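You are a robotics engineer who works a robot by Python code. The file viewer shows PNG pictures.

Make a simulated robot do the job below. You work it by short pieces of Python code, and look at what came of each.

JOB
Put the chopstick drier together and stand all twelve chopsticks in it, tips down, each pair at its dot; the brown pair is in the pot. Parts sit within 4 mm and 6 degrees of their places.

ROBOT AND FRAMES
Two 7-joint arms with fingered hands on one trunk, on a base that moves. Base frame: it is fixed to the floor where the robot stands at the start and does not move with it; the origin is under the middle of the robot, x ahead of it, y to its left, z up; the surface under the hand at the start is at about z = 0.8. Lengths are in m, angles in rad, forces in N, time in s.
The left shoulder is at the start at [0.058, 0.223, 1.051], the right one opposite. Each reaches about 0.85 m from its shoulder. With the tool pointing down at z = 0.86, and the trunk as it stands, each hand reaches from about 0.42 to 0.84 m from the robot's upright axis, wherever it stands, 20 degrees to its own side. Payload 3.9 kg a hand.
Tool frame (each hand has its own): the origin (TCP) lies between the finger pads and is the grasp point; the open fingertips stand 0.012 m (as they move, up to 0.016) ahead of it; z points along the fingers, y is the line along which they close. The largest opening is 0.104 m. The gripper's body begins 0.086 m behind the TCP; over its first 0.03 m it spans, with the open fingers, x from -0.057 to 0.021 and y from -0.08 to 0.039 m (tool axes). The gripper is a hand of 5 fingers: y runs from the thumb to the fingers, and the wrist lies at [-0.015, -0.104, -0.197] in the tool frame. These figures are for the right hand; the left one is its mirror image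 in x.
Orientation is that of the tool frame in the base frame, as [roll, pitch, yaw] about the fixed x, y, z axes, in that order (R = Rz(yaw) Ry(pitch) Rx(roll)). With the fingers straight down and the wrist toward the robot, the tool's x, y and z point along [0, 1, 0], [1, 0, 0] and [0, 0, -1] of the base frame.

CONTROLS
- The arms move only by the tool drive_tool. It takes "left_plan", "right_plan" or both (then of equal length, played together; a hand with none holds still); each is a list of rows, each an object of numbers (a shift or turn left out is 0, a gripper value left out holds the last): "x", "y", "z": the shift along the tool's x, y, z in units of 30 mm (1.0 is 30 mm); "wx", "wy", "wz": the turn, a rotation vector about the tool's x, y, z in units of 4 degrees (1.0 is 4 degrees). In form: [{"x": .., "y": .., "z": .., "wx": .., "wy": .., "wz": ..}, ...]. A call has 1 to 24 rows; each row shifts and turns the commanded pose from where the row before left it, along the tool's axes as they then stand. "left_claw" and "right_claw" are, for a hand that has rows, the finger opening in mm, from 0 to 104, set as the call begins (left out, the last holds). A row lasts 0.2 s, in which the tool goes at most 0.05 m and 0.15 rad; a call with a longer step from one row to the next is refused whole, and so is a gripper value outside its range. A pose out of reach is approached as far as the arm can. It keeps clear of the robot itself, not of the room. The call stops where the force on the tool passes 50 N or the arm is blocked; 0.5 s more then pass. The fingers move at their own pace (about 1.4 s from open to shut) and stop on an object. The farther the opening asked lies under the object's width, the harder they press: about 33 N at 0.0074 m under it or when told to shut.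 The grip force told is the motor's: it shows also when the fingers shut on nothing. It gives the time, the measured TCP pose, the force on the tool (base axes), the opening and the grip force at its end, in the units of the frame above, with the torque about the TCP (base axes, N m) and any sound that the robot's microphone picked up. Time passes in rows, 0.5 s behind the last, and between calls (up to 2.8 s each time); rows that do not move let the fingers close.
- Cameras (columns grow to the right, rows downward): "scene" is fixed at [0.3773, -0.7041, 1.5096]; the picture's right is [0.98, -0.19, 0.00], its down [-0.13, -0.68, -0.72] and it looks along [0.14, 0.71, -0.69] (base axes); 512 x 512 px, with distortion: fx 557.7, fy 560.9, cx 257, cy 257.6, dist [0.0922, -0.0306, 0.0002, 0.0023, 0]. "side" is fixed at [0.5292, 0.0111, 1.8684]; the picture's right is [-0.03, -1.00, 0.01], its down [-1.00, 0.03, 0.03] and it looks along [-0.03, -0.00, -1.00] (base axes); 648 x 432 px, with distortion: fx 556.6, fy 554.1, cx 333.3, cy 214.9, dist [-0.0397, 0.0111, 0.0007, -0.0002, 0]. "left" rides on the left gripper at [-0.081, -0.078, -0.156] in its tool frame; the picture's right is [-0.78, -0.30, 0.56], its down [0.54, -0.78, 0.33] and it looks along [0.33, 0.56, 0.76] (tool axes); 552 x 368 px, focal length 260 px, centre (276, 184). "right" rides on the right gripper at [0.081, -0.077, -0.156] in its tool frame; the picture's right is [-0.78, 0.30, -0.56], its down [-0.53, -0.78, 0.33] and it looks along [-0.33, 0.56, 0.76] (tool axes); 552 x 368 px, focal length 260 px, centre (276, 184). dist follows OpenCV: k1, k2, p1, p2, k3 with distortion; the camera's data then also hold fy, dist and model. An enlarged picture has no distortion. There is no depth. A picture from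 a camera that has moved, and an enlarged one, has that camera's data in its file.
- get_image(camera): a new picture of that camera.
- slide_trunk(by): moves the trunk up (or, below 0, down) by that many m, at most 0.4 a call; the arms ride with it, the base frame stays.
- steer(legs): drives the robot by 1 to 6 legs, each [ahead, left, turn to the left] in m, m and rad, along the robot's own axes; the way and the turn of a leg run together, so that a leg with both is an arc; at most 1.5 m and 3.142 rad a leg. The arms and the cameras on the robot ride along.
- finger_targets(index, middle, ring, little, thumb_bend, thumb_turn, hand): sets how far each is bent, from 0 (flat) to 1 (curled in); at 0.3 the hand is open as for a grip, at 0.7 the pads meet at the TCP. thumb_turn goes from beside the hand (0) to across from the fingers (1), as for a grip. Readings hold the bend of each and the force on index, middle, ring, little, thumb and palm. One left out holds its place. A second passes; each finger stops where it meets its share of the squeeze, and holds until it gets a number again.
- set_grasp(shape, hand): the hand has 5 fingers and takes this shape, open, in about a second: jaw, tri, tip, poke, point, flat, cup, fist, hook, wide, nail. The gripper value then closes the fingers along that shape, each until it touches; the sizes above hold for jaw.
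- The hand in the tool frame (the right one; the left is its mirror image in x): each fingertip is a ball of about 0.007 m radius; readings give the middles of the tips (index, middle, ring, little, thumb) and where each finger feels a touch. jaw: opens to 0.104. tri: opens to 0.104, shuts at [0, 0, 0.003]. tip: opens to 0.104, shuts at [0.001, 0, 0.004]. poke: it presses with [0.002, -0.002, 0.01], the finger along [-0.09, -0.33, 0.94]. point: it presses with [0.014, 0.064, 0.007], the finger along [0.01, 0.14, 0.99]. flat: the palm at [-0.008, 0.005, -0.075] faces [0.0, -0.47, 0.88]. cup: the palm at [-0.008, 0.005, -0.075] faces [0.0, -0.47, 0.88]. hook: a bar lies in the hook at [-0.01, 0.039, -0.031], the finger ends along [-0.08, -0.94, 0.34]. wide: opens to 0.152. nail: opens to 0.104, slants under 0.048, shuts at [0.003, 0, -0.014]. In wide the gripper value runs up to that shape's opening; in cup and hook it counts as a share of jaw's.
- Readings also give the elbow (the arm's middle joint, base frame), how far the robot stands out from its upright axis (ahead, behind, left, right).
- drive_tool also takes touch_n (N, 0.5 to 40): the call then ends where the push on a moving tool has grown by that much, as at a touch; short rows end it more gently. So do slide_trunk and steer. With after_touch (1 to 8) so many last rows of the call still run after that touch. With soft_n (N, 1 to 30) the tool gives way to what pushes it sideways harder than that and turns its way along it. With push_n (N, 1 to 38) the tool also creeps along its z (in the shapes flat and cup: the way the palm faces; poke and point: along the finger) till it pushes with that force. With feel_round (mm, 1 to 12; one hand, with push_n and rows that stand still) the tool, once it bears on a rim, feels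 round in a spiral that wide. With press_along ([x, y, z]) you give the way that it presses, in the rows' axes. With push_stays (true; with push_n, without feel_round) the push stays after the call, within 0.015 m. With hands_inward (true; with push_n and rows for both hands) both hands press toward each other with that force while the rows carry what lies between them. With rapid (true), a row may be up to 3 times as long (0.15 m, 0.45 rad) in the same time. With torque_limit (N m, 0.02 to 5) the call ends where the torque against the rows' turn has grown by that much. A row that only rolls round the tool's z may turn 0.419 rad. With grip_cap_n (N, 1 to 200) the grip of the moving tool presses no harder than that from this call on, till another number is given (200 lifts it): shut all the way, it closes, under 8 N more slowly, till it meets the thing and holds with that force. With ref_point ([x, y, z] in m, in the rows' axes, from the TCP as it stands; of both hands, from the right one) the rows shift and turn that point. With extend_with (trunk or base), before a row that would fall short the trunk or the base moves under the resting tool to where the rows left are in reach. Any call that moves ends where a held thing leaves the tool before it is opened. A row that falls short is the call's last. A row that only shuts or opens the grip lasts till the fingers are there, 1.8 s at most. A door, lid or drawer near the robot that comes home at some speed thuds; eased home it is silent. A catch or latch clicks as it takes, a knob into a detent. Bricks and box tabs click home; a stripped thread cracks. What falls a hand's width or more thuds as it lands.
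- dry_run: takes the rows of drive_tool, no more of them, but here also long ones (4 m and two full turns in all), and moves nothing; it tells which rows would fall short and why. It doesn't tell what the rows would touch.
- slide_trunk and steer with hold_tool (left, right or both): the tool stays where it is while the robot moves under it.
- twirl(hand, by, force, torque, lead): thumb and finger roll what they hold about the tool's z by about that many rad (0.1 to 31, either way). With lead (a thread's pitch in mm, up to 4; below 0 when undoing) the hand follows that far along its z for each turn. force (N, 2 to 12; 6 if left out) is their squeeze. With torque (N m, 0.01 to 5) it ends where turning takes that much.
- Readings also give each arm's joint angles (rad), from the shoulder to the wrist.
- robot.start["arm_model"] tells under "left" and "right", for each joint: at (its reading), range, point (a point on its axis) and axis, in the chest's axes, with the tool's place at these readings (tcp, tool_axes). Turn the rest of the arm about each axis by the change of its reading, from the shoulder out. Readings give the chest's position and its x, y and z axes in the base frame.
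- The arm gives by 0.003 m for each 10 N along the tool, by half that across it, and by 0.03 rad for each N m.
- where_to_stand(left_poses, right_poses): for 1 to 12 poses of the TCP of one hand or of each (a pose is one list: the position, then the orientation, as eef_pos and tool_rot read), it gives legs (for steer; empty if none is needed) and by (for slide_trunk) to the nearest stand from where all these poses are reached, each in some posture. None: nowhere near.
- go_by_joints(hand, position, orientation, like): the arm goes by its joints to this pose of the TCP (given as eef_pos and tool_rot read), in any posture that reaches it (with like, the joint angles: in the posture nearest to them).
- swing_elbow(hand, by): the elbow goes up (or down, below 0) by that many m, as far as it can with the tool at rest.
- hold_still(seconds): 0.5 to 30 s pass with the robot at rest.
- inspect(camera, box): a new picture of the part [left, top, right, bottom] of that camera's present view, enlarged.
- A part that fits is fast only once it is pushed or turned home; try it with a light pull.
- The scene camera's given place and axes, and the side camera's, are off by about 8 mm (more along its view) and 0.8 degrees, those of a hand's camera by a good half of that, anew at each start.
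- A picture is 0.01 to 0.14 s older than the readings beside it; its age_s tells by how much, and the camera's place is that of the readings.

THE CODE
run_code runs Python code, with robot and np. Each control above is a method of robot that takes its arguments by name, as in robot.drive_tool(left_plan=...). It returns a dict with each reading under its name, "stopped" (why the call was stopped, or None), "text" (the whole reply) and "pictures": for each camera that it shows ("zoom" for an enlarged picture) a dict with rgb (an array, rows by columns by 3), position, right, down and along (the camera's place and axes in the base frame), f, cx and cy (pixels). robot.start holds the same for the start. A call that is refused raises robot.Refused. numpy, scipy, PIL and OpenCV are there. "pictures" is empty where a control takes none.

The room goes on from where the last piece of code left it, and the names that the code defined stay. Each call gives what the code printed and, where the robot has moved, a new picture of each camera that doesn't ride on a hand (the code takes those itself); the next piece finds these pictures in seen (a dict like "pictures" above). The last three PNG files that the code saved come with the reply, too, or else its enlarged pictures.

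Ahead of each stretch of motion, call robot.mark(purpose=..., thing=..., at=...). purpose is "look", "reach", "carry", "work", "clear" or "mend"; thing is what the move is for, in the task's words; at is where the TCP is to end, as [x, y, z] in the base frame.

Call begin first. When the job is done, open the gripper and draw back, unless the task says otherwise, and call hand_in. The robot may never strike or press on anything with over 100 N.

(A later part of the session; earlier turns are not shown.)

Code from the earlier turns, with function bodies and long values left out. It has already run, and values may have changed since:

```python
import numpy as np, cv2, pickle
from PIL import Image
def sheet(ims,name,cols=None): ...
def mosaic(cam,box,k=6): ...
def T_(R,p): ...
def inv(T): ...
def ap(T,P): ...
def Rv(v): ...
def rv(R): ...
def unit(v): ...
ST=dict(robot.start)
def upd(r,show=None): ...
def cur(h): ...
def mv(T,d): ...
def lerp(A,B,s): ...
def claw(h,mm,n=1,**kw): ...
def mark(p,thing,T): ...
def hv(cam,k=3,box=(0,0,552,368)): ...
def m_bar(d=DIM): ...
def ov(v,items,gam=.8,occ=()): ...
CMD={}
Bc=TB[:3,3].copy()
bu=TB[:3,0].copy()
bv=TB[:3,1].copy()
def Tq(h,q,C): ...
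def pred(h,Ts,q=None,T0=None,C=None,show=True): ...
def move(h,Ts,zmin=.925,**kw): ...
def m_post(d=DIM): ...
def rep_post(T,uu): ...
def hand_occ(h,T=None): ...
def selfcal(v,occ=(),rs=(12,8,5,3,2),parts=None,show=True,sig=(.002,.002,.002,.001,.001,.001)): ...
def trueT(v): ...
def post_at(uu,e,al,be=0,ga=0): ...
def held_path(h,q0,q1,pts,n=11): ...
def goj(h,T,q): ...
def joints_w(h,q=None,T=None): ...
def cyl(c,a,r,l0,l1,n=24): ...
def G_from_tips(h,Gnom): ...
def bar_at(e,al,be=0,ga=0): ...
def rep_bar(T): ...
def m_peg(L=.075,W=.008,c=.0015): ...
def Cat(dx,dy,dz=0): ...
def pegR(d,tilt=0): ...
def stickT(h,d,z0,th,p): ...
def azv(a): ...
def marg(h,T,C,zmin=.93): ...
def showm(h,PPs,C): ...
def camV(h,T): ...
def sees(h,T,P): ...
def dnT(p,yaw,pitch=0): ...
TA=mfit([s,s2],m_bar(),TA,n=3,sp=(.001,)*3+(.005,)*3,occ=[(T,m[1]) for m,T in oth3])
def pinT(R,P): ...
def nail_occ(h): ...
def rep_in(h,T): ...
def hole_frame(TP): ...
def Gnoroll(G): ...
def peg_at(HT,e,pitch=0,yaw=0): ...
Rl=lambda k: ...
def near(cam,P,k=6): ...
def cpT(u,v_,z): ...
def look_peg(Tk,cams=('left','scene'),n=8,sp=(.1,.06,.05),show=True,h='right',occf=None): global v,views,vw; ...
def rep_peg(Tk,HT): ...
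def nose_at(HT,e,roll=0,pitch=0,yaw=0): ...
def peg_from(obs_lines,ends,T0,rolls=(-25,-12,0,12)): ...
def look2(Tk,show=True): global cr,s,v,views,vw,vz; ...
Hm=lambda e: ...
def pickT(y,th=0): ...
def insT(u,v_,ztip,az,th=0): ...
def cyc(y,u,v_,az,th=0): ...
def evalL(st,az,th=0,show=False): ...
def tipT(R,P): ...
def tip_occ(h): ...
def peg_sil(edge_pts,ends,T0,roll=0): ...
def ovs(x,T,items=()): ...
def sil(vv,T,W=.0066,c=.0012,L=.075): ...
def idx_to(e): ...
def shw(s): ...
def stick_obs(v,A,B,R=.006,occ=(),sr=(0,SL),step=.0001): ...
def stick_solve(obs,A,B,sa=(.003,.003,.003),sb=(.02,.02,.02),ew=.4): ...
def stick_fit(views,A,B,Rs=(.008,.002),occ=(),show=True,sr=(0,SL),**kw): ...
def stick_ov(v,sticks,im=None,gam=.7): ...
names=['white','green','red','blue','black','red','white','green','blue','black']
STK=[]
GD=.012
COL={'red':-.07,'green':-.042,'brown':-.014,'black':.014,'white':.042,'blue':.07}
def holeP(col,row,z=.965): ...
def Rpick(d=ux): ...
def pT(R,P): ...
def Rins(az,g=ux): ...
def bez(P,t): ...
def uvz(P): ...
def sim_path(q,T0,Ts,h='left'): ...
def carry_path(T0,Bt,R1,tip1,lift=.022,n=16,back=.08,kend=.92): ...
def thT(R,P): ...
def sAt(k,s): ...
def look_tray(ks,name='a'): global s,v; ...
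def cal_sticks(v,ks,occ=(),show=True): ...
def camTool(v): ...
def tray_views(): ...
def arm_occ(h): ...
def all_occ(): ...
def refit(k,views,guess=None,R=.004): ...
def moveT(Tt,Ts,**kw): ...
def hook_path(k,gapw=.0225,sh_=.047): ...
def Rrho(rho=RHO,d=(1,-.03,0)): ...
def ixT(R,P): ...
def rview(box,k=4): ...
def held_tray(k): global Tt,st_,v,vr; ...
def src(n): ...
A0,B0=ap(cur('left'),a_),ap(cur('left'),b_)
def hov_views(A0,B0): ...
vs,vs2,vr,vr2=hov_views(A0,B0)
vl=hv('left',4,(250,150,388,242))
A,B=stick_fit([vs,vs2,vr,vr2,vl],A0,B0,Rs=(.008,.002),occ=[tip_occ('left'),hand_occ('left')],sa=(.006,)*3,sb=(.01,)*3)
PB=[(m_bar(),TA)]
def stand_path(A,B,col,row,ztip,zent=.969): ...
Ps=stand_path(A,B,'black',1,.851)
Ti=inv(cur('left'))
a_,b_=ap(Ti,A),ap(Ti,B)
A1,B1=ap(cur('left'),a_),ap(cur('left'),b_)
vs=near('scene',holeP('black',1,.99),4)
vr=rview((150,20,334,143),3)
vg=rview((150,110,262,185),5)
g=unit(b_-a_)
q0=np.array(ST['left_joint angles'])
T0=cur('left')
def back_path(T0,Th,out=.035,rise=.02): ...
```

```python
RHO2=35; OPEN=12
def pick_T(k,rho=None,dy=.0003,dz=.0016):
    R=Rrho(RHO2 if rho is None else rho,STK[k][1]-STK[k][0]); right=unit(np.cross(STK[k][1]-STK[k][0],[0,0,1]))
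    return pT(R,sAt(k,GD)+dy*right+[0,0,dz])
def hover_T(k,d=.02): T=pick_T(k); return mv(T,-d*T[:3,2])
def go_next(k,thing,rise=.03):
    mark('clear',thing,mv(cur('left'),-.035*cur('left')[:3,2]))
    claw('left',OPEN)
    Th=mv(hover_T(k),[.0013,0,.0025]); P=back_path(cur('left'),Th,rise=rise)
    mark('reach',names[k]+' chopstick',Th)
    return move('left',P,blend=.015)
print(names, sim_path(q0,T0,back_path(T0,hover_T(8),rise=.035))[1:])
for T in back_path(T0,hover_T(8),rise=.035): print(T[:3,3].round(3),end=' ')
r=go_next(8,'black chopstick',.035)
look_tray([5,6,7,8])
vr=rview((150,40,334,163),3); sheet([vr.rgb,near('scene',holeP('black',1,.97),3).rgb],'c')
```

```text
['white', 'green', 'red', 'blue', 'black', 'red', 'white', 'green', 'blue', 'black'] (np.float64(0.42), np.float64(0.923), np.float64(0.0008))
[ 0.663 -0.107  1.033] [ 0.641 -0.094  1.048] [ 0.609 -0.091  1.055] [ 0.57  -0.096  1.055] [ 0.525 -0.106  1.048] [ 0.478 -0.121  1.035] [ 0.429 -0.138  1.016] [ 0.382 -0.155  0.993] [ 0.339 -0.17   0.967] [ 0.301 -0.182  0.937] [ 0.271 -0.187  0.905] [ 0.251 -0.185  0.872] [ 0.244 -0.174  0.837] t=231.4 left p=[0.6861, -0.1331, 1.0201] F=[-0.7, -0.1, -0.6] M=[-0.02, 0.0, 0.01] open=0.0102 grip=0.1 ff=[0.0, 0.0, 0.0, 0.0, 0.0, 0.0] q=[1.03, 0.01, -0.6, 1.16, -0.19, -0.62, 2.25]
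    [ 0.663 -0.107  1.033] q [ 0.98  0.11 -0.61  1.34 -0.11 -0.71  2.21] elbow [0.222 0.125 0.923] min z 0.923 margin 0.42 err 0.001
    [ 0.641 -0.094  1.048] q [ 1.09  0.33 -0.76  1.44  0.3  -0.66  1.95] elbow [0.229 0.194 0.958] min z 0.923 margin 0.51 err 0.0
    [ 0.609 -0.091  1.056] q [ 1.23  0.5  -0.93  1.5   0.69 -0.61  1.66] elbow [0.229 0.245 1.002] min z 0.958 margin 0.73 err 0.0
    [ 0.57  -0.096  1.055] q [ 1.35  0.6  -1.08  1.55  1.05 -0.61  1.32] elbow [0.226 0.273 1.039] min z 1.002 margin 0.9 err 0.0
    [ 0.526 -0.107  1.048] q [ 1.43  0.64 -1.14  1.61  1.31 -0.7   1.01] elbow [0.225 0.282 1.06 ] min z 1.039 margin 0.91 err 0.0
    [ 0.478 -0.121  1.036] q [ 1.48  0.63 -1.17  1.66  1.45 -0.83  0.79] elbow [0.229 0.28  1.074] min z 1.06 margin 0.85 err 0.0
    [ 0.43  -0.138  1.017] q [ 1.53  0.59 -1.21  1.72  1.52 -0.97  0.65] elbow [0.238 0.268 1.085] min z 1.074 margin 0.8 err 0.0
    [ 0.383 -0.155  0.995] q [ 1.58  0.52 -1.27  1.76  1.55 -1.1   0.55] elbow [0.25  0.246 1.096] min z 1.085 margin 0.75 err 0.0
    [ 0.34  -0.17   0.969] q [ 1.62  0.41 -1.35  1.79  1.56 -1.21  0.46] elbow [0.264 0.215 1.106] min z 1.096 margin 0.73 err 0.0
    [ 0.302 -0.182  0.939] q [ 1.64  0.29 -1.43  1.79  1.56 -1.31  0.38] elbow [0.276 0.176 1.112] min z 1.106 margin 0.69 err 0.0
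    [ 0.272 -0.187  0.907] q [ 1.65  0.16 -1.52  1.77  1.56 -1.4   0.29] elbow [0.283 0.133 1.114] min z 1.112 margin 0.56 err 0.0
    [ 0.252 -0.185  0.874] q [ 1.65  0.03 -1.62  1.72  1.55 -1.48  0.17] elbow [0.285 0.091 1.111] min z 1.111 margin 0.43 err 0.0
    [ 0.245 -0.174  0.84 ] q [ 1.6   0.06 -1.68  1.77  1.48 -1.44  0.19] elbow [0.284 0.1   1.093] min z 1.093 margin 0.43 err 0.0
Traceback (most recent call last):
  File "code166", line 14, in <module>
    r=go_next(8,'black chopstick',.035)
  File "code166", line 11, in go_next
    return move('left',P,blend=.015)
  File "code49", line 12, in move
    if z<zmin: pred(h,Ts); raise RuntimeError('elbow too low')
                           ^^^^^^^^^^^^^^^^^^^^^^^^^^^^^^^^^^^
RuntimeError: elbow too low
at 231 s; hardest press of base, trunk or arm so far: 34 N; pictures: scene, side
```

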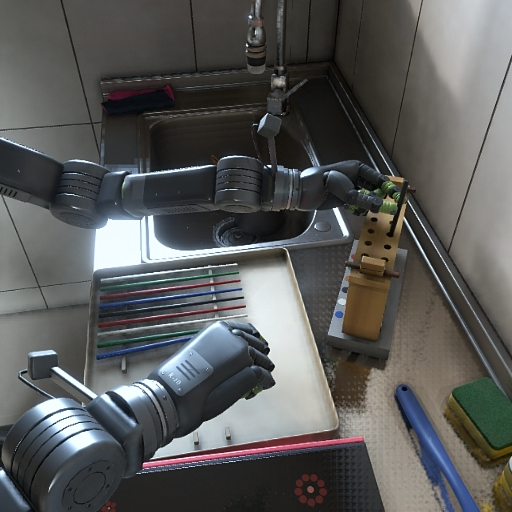

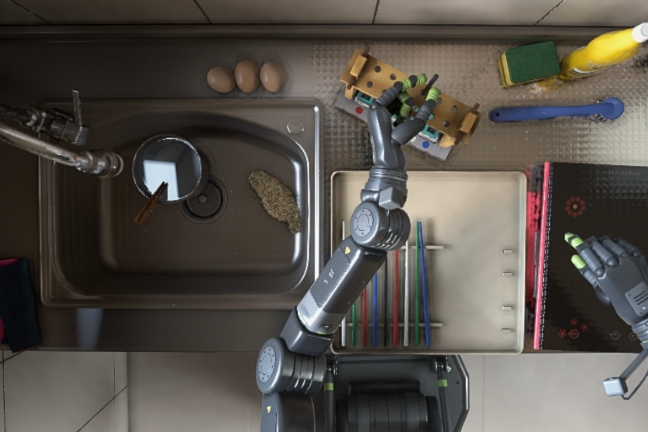

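```python
def back_path(T0,Th,out=.03,rise=.02):
    Ta=mv(T0,-out*T0[:3,2]+[0,0,rise]); o=[Ta]
    for t in np.linspace(0,1,13)[1:]:
        p=bez([Ta[:3,3],Ta[:3,3]-.09*T0[:3,2]+[0,0,rise*2],Th[:3,3]-.10*Th[:3,2]+[0,0,.04],Th[:3,3]],t); o.append(T_(lerp(T0,Th,min(1,t/.92))[:3,:3],p))
    return o
Th=mv(hover_T(8),[.0013,0,.0025]); P=back_path(cur('left'),Th,rise=.02); print(sim_path(np.array(ST['left_joint angles']),cur('left'),P)[1:])
mark('reach','blue chopstick',Th)
r=move('left',P,blend=.015)
look_tray([5,6,7,8])
vr=rview((150,40,334,163),3); sheet([vr.rgb,near('scene',holeP('black',1,.97),3).rgb],'c')
```

```text
(np.float64(0.42), np.float64(0.93), np.float64(0.0008))
t=237.4 left p=[0.2466, -0.1724, 0.8371] F=[0.1, 0.0, -0.3] M=[0.04, 0.01, -0.01] open=0.0102 grip=0.1 ff=[0.0, 0.1, 0.1, 0.1, 0.0, 0.0] q=[1.61, 0.06, -1.69, 1.77, 1.49, -1.43, 0.18]
  rows 26 err mm [ 1.7  1.3 -2.6] deg [ 0.15  0.06 -0.27] meas-cmd [ 1.7  1.3 -2.6]
  elbow [0.2807, 0.0995, 1.0964] pred dq [ 0.01  0.   -0.01 -0.    0.    0.01 -0.01]
at 237 s; hardest press of base, trunk or arm so far: 34 N; pictures: scene, side, a.png, b.png, c.png
```

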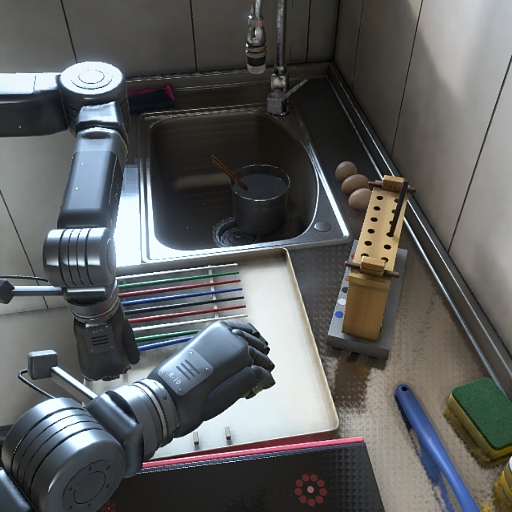

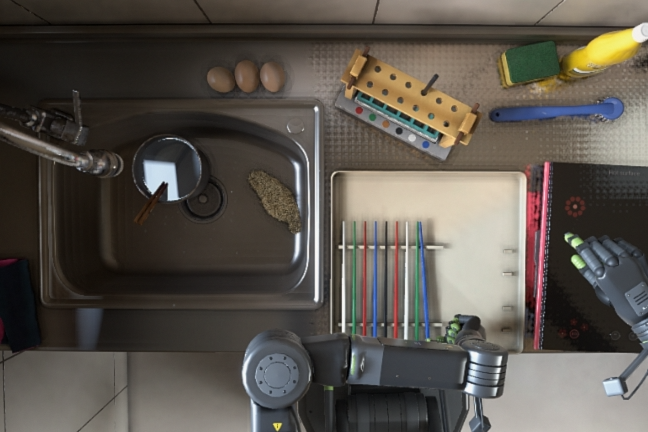

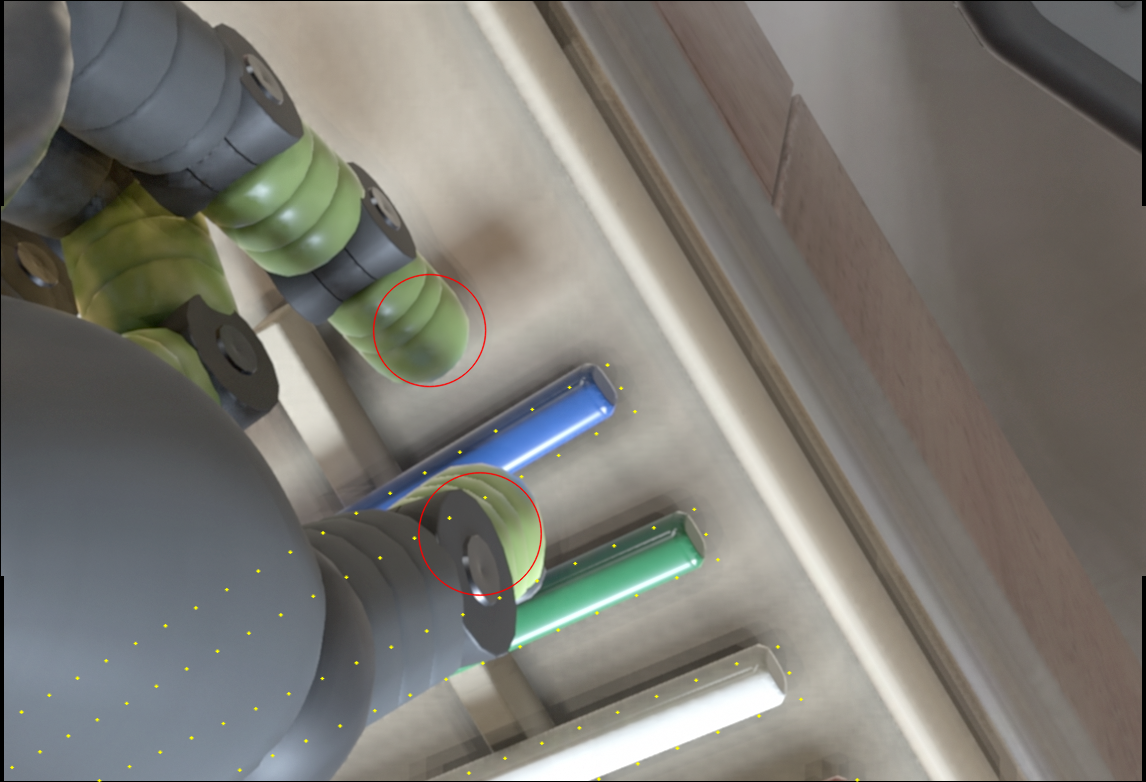

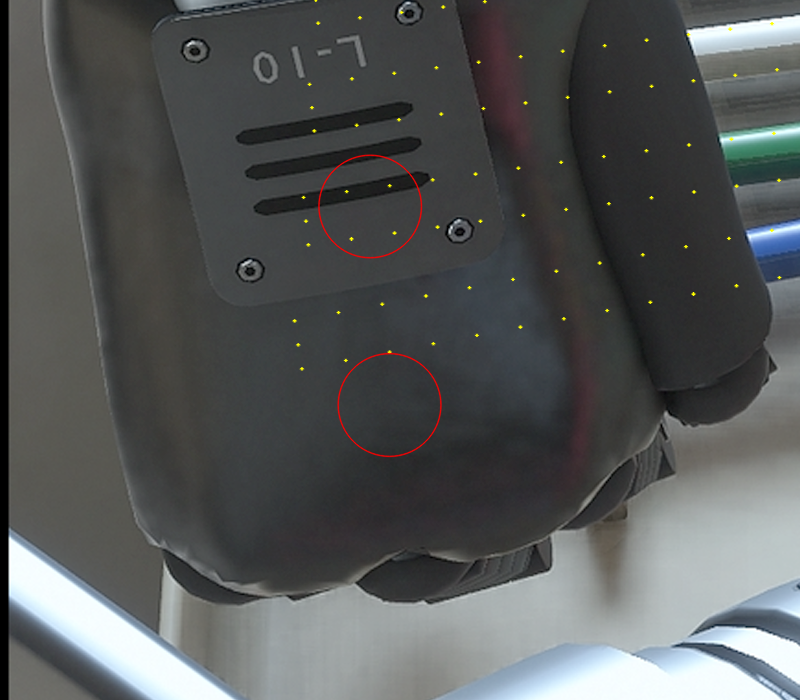

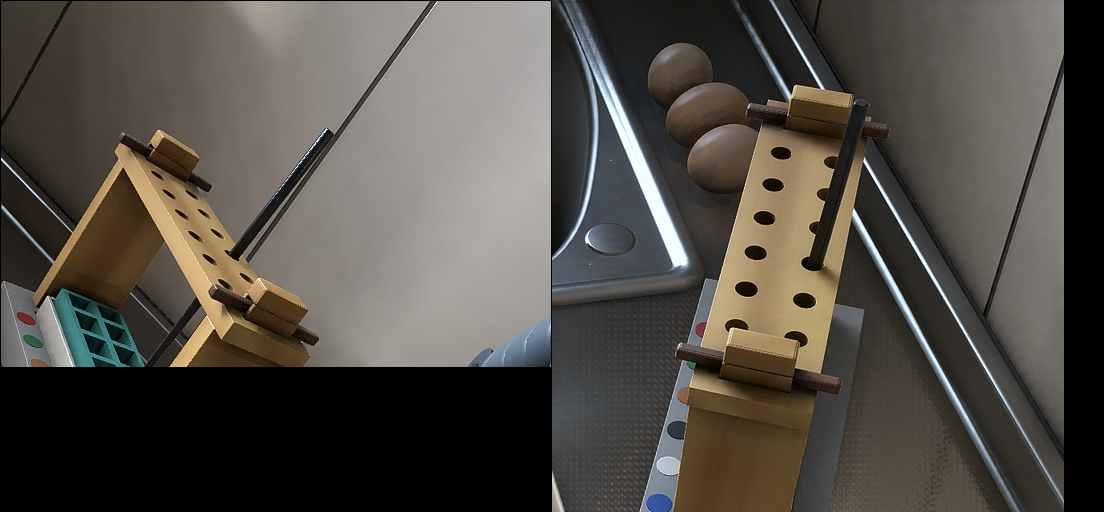

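```python
print(np.array(ST['left_fingertips'])[[0,4]]*1000)
res=[]
for i in range(2):
    v=hv('left',5,(230,180,460,368))
    for it in range(2): cal_sticks(v,list(range(9)),[tip_occ('left'),hand_occ('left')],show=it==1)
    Tt=camTool(v); print('true-reading mm',((Tt[:3,3]-cur('left')[:3,3])*1000).round(2),'deg',np.degrees(rv(Tt[:3,:3]@cur('left')[:3,:3].T)).round(2)); res.append(Tt)
Image.fromarray(stick_ov(v,[STK[k] for k in range(9)])).save('a.png')
vr=rview((0,100,138,270)); st_=mosaic('side',[325,205,470,355],6)
sheet([stick_ov(st_,[STK[k] for k in range(9)]),stick_ov(vr,[STK[k] for k in range(9)])],'b')
```

```text
[[ -1.6  12.8   5. ]
 [ -0.1 -14.    2.3]]
cal [ 0.2  1.1  0.2  1.9 -0.1 -0.4] [0.91, 0.98, 1.02, 1.09, 1.03, 1.05] [-0.  -0.1 -0.2  0.1  0.1  0.1  0.3 -0.1  0.2 -0.  -0.1  0.4 -0.2 -0.3 -0.2  0.2  0.2 -0. ]
true-reading mm [-1.7   1.19 -1.5 ] deg [-0.02  0.1  -0.16]
cal [ 0.   1.4  0.2  1.9 -0.4 -1. ] [0.91, 0.97, 1.02, 1.09, 1.03, 1.07] [ 0.1  0.1  0.   0.   0.   0.1  0.2 -0.1  0.1 -0.1 -0.2  0.3 -0.2 -0.2 -0.2  0.5  0.5 -0.1]
true-reading mm [-2.02  0.98 -1.03] deg [-0.01  0.11 -0.16]
at 237 s; hardest press of base, trunk or arm so far: 34 N; pictures: a.png, b.png
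```

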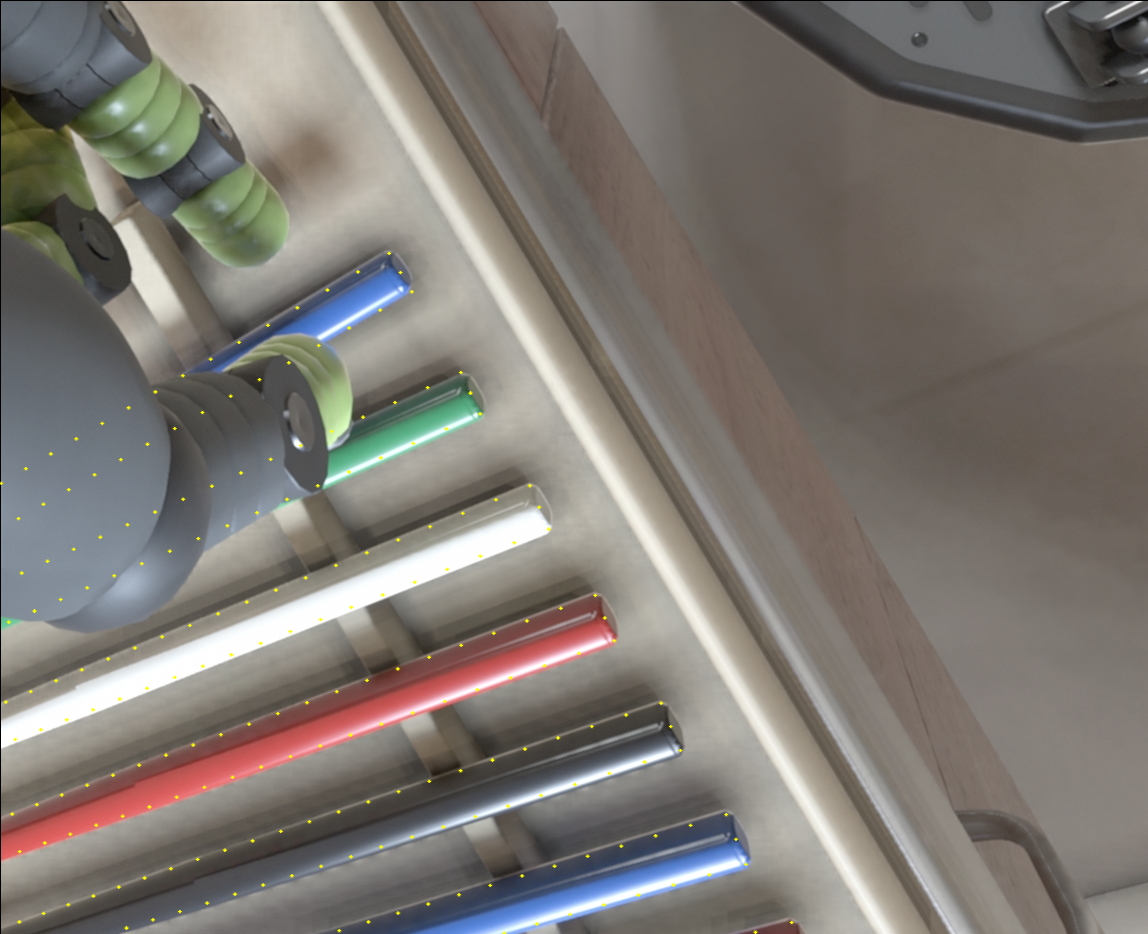

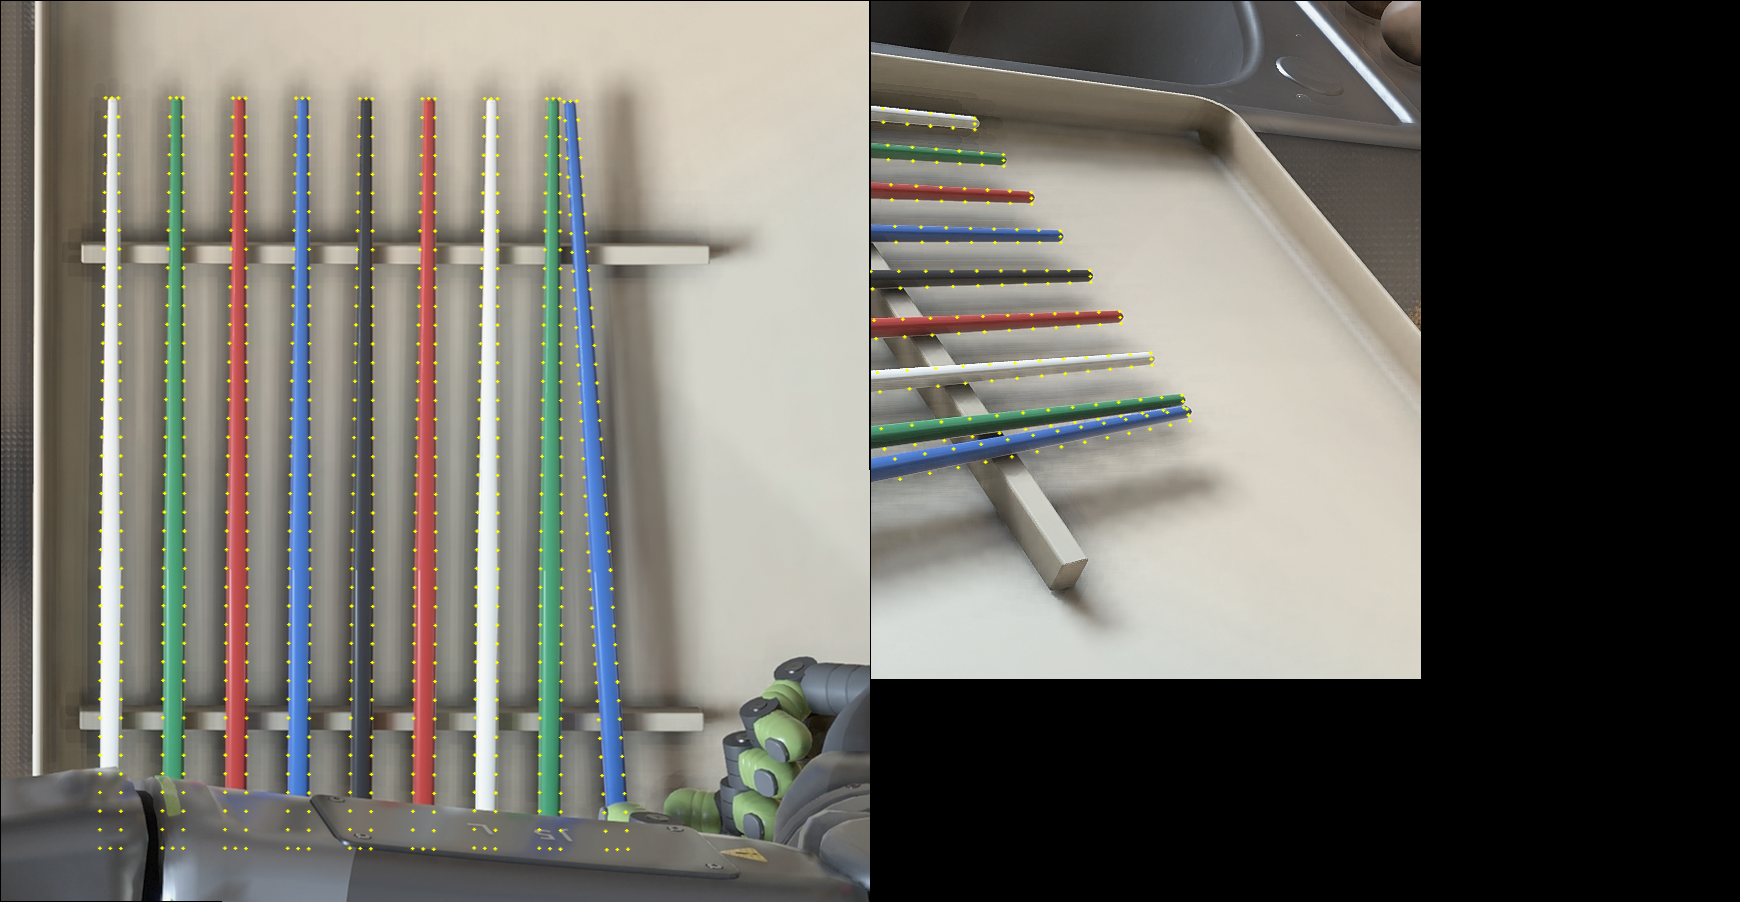

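```python
Tt=lerp(res[0],res[1],.5); Tg=pick_T(8)
print('step',((Tg[:3,3]-Tt[:3,3])*1000).round(1),'in tool',(ap(inv(Tt),Tg[:3,3])*1000).round(1))
mark('reach','blue chopstick',Tg)
r=moveT(Tt,[Tg],v=.006,touch_n=2.5)
def cal_tray(ks=None,name='a'):
    global v,Tt
    v=hv('left',5,(230,180,460,368))
    for it in range(2): cal_sticks(v,ks,[tip_occ('left'),hand_occ('left')],show=it==1)
    Tt=camTool(v); print('true-reading mm',((Tt[:3,3]-cur('left')[:3,3])*1000).round(2))
    return Tt
cal_tray(list(range(8))); print('err to goal',((Tt[:3,3]-Tg[:3,3])*1000).round(1)); print(np.array(ST['left_fingertips'])[[0,4]]*1000)
Image.fromarray(stick_ov(v,[STK[k] for k in range(9)])[:700,:800]).save('a.png')
st_=near('side',sAt(8,.03),6); sheet([stick_ov(st_,[STK[k] for k in range(9)])],'b')
```

```text
step [ -1.6   9.1 -15. ] in tool [-1.2  1.2 17.5]
t=238.9 left p=[0.2439, -0.163, 0.8242] F=[-0.5, -0.2, 0.6] M=[-0.04, 0.0, 0.01] open=0.0103 grip=0.0 ff=[0.8, 0.0, 0.0, 0.0, 0.0, 0.0] q=[1.59, 0.09, -1.71, 1.79, 1.46, -1.41, 0.19]
  rows 6 err mm [-1.1  0.3  2.1] deg [0.14 0.17 0.09] meas-cmd [ 0.6  1.7 -0.5]
  elbow [0.2873, 0.1103, 1.0869] pred dq [-0.  0.  0.  0.  0. -0.  0.]
cal [ 0.5  1.4  1.3  1.2 -1.1 -1.5] [0.86, 0.94, 1.02, 1.1] [ 0.4  0.5 -0.   0.1 -0.4 -0.2  0.1 -0.1  0.2 -0.1 -0.1  0.4]
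true-reading mm [-2.15  0.4  -1.59]
err to goal [-1.4 -0.4  1.8]
[[ -1.4  13.2   4. ]
 [ -0.1 -14.    2.3]]
at 239 s; hardest press of base, trunk or arm so far: 34 N; pictures: scene, side, a.png, b.png
```

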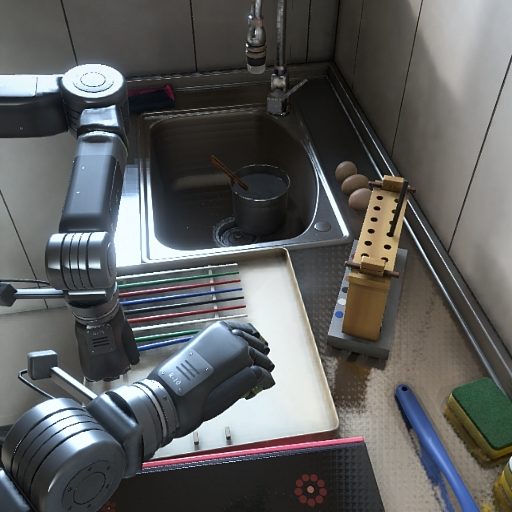

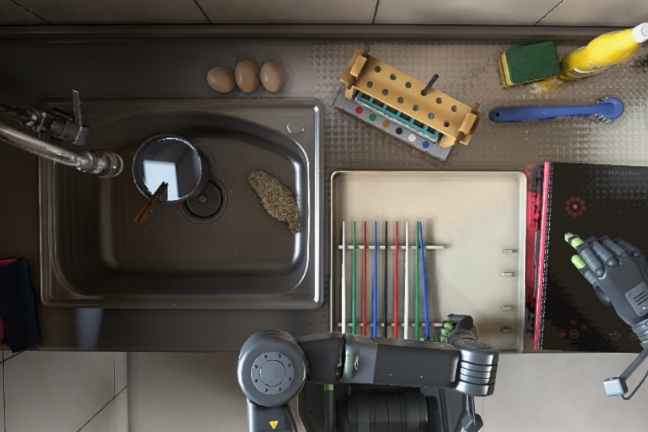

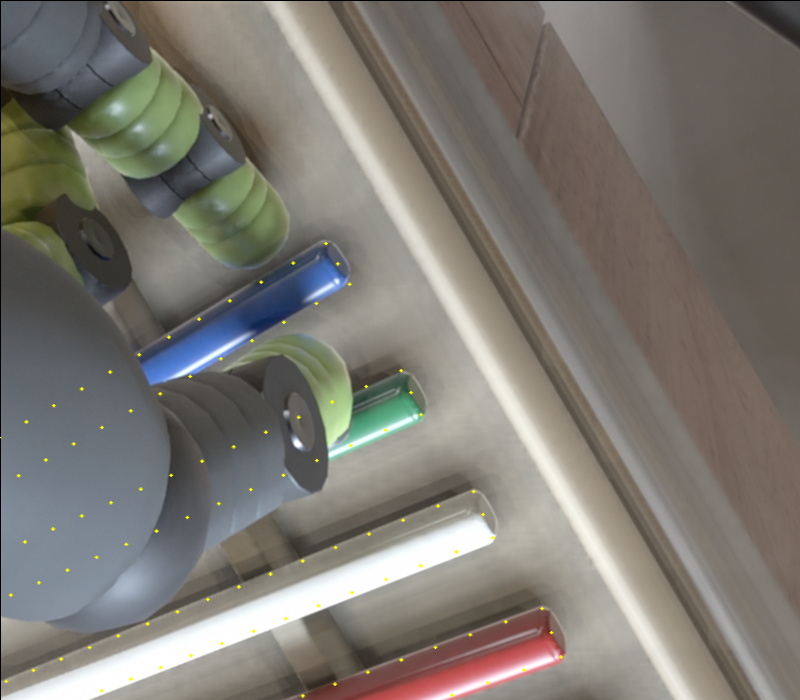

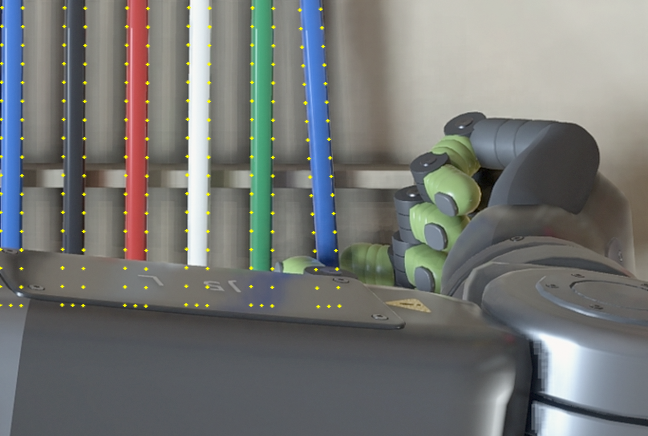

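```python
print(r['text']); print([k for k in ST if k.startswith('left')])
print(ap(inv(Tt),sAt(8,GD))*1000, ap(inv(Tt),sAt(7,GD))*1000)
```

```text
time: 238.9
left_eef_pos: [0.2439, -0.163, 0.8242]
left_tool_rot: [-2.528, 0.001, 0.046]
left_force: [-0.5, -0.2, 0.6]
left_wrist_torque: [-0.04, 0.0, 0.01]
left_opening: 0.0103
left_grasp_force: 0.0
left_shape: tip
left_bend: [0.64, 0.93, 0.95, 0.96, 0.66, 1.0]
left_finger forces: [0.8, 0.0, 0.0, 0.0, 0.0, 0.0]
left_fingertips: [[-0.0014, 0.0132, 0.004], [0.0079, -0.004, -0.0471], [0.0258, -0.006, -0.055], [0.0374, -0.0084, -0.062], [-0.0001, -0.014, 0.0023]]
left_touch: [[-0.0038, 0.0154, 0.0134], -, -, -, -]
left_joint angles: [1.587, 0.086, -1.714, 1.792, 1.457, -1.408, 0.194]
left_elbow: [0.2873, 0.1103, 1.0869]
right_eef_pos: [0.4296, -0.3633, 1.0087]
right_tool_rot: [2.528, -0.001, 2.13]
right_force: [0.3, -0.1, 0.3]
right_wrist_torque: [-0.02, 0.04, 0.03]
right_opening: 0.038
right_grasp_force: 0.0
right_shape: tip
right_bend: [0.54, 0.93, 0.95, 0.96, 0.55, 1.0]
right_finger forces: [0.0, 0.1, 0.1, 0.1, 0.0, 0.0]
right_fingertips: [[-0.0001, 0.0268, 0.0039], [-0.008, -0.0037, -0.0465], [-0.0247, -0.007, -0.0554], [-0.0361, -0.0091, -0.0624], [-0.0008, -0.0272, 0.0024]]
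right_joint angles: [0.552, 1.131, -0.25, 2.133, 1.19, -0.73, 0.155]
right_elbow: [0.0381, -0.6375, 0.9921]
left joints allow a turn about the tool's z of: [1.745, -1.745]
trunk travel left (down, up): [-0.233, 0.158]
robot x, y, heading: [-0.0786, -0.1215, 0.001]
stands out: [0.541, 0.401, 0.289, 0.599]
chest position: [-0.0817, -0.123, 1.1174]
chest axes: [[0.9957, 0.0001, -0.0921], [0.0001, 1.0, 0.002], [0.0921, -0.002, 0.9957]]
hardest press of base, trunk or arm so far: 34 N
stops so far: 1
['left_eef_pos', 'left_tool_rot', 'left_force', 'left_wrist_torque', 'left_opening', 'left_grasp_force', 'left_shape', 'left_bend', 'left_finger forces', 'left_fingertips', 'left_joint angles', 'left_elbow', 'left_mean force', "left joints allow a turn about the tool's z of", 'left_touch']
[1.4519 1.1519 6.6032] [  3.2252 -15.8805  18.4018]
at 239 s; hardest press of base, trunk or arm so far: 34 N; pictures: none, as the robot has not moved
```

```python
r=upd(robot.drive_tool(left_plan=[dict(z=.0022/.03,y=.0002/.03)]),'left'); CMD['left']=CMD['left']@T_(np.eye(3),[0,.0002,.0022])
cal_tray(list(range(8))); print('stick in tool',(ap(inv(Tt),sAt(8,GD))*1000).round(1),ST['left_fingertips'][0],ST.get('left_touch'))
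im0=stick_ov(v,[STK[k] for k in range(9)])[:600,:700]
r=claw('left',0,grip_cap_n=7); print(ST['left_fingertips'][0],ST['left_fingertips'][4],ST.get('left_touch'))
cal_tray(list(range(8)))
sheet([im0,stick_ov(v,[STK[k] for k in range(9)])[:600,:700]],'a')
vr=rview((0,100,138,270)); st_=mosaic('side',[325,205,470,355],6)
sheet([stick_ov(st_,[STK[k] for k in range(9)]),stick_ov(vr,[STK[k] for k in range(9)])],'b')
```

```text
t=239.5 left p=[0.2446, -0.1621, 0.8217] F=[-0.1, -0.3, 1.9] M=[0.01, 0.0, -0.01] open=0.0134 grip=0.0 ff=[1.1, 0.2, 0.0, 0.0, 0.3, 0.0] q=[1.58, 0.09, -1.72, 1.79, 1.45, -1.41, 0.19]
cal [ 0.7  1.2  1.3  1.1 -1.3 -1.3] [0.83, 0.97, 1.03, 1.09] [ 0.1  0.2 -0.   0.1 -0.1 -0.   0.2 -0.2  0.1 -0.1 -0.1  0.3]
true-reading mm [-2.56  1.21 -1.98]
stick in tool [1.1 0.9 3.3] [-0.0006, 0.0125, 0.0029] [[-0.004, 0.0128, 0.0118], None, None, None, None]
t=240.7 left p=[0.2446, -0.1621, 0.8217] F=[0.1, -0.4, 0.7] M=[-0.03, -0.03, 0.01] open=0.0045 grip=6.5 ff=[5.2, 0.1, 0.0, 0.1, 5.8, 0.1] q=[1.58, 0.09, -1.72, 1.79, 1.45, -1.41, 0.19]
[-0.0013, 0.0082, 0.0042] [-0.0004, -0.0085, 0.0035] [[-0.002, 0.0045, 0.0057], None, None, None, [-0.0002, -0.0033, 0.0018]]
cal [ 0.6  1.2  1.3  1.1 -1.3 -1.3] [0.84, 0.96, 1.02, 1.11] [ 0.5  0.5 -0.1  0.  -0.1  0.   0.2 -0.2  0.1 -0.1 -0.1  0.3]
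true-reading mm [-2.62  1.26 -1.87]
at 241 s; hardest press of base, trunk or arm so far: 34 N; pictures: scene, side, a.png, b.png
```

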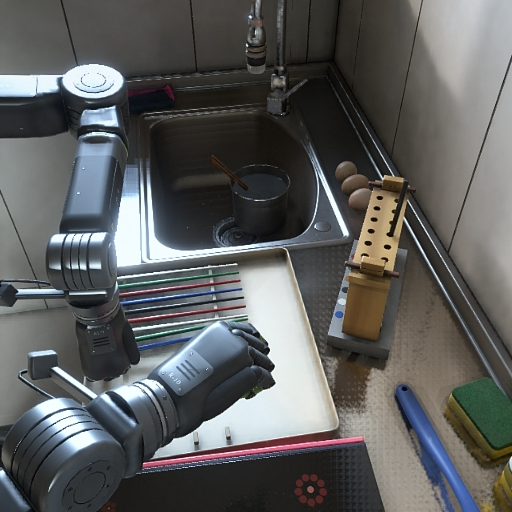

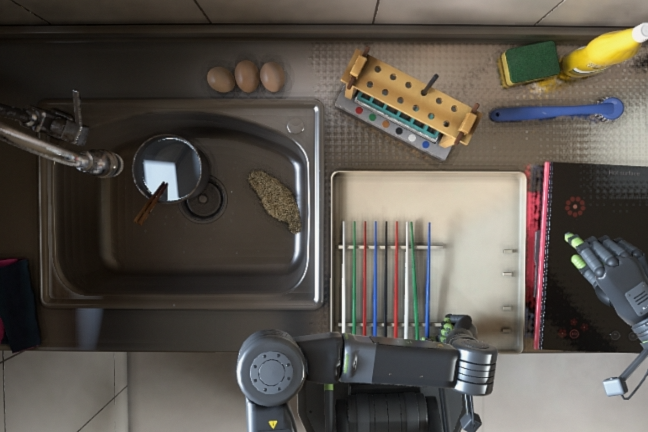

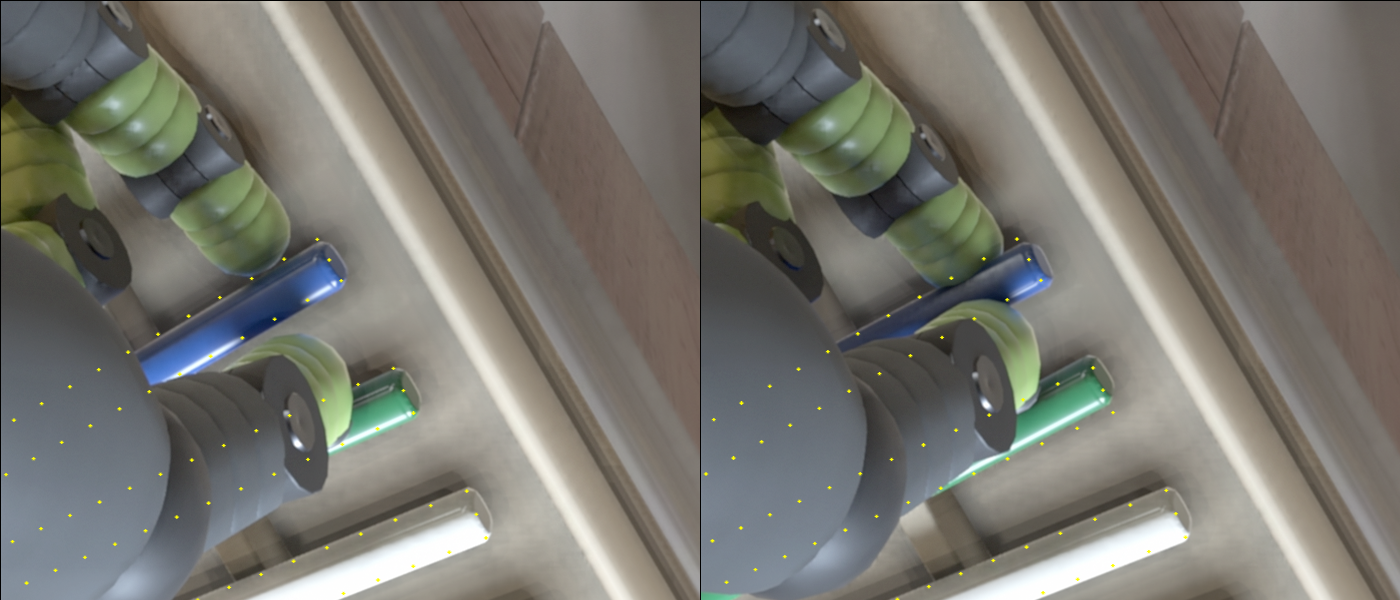

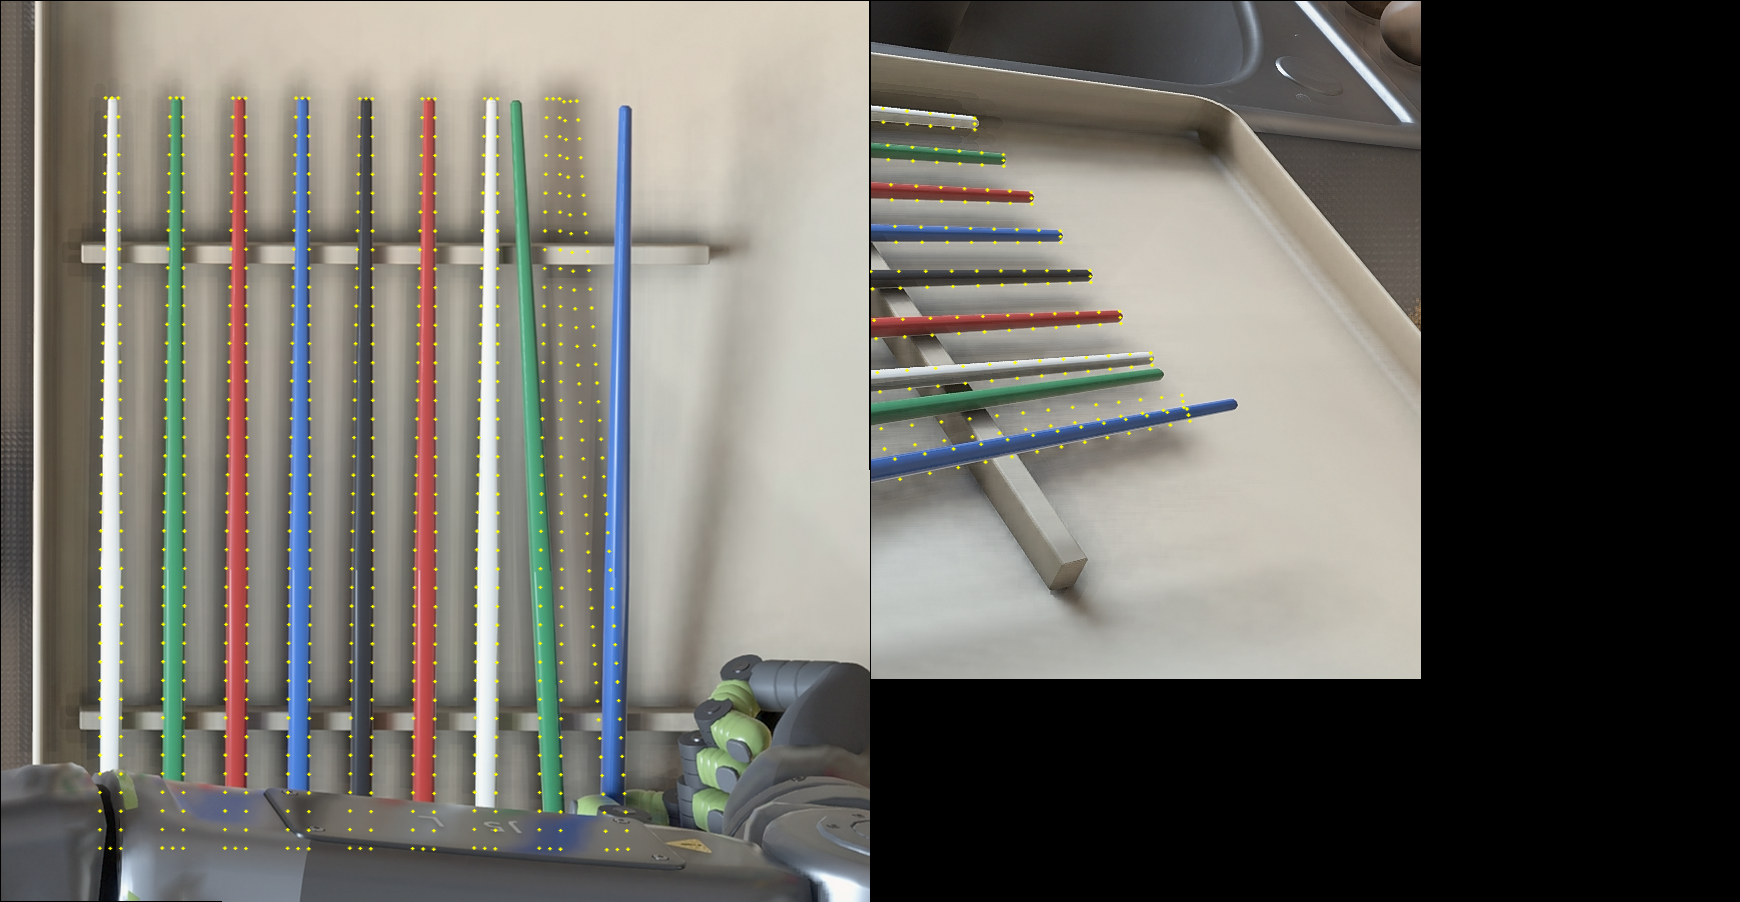

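```python
def held(k,guessB=None,R=(.012,.002)):
    global st_,vr
    st_=mosaic('side',[325,205,470,355],6); vr=rview((0,100,138,270))
    A,B=STK[k]; B=B if guessB is None else guessB
    A,B=stick_fit([st_,vr,v],A,B,Rs=R,occ=[tip_occ('left'),hand_occ('left'),hand_occ('right')]+arm_occ('left'),sa=(.003,)*3,sb=(.015,)*3)
    Ti=inv(Tt); a,b=ap(Ti,A),ap(Ti,B); g=unit(b-a); p0=a+g*(-a[0]/g[0]); print('in hand: top',(a*1000).round(1),'tip',(b*1000).round(1),'at x=0',(p0*1000).round(1),'yaw/pitch deg',np.degrees(g[1:]).round(1))
    return a,b,A,B
a_,b_,A,B=held(8,STK[8][1]+[0,-.016,.008],(.008,.002))
refit(7,[st_,vr,v],guess=(STK[7][0]+[0,-.002,0],STK[7][1]+[0,.012,0]))
sheet([stick_ov(st_,[(A,B),STK[7]]),stick_ov(vr,[(A,B),STK[7]])],'b'); Image.fromarray(stick_ov(v,[(A,B),STK[7]])[:600,:700]).save('a.png')
```

```text
stick A [ 0.2307 -0.1586  0.8162] B [ 0.4699 -0.1643  0.8357] [('side', 1.02, 'B', (42, 237)), ('right', 1.01, 'B', (159, 237)), ('left', 0.83, 'A', (2, 9))] res [ 0.  -0.   0.1 -0.1  0.1  0.1  0.   0.1 -0.3  0.1]
in hand: top [-11.1  -0.1   4.6] tip [227.5   1.4 -21.8] at x=0 [ 0.  -0.1  3.3] yaw/pitch deg [ 0.4 -6.3]
stick A [ 0.2318 -0.1404  0.817 ] B [ 0.4717 -0.1324  0.8174] [('side', 0.92, 'B', (41, 237)), ('right', 0.98, 'B', (170, 237))] res [ 0.1  0.2  0.  -0.2 -0.1 -0.  -0. ]
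at 241 s; hardest press of base, trunk or arm so far: 34 N; pictures: b.png, a.png
```

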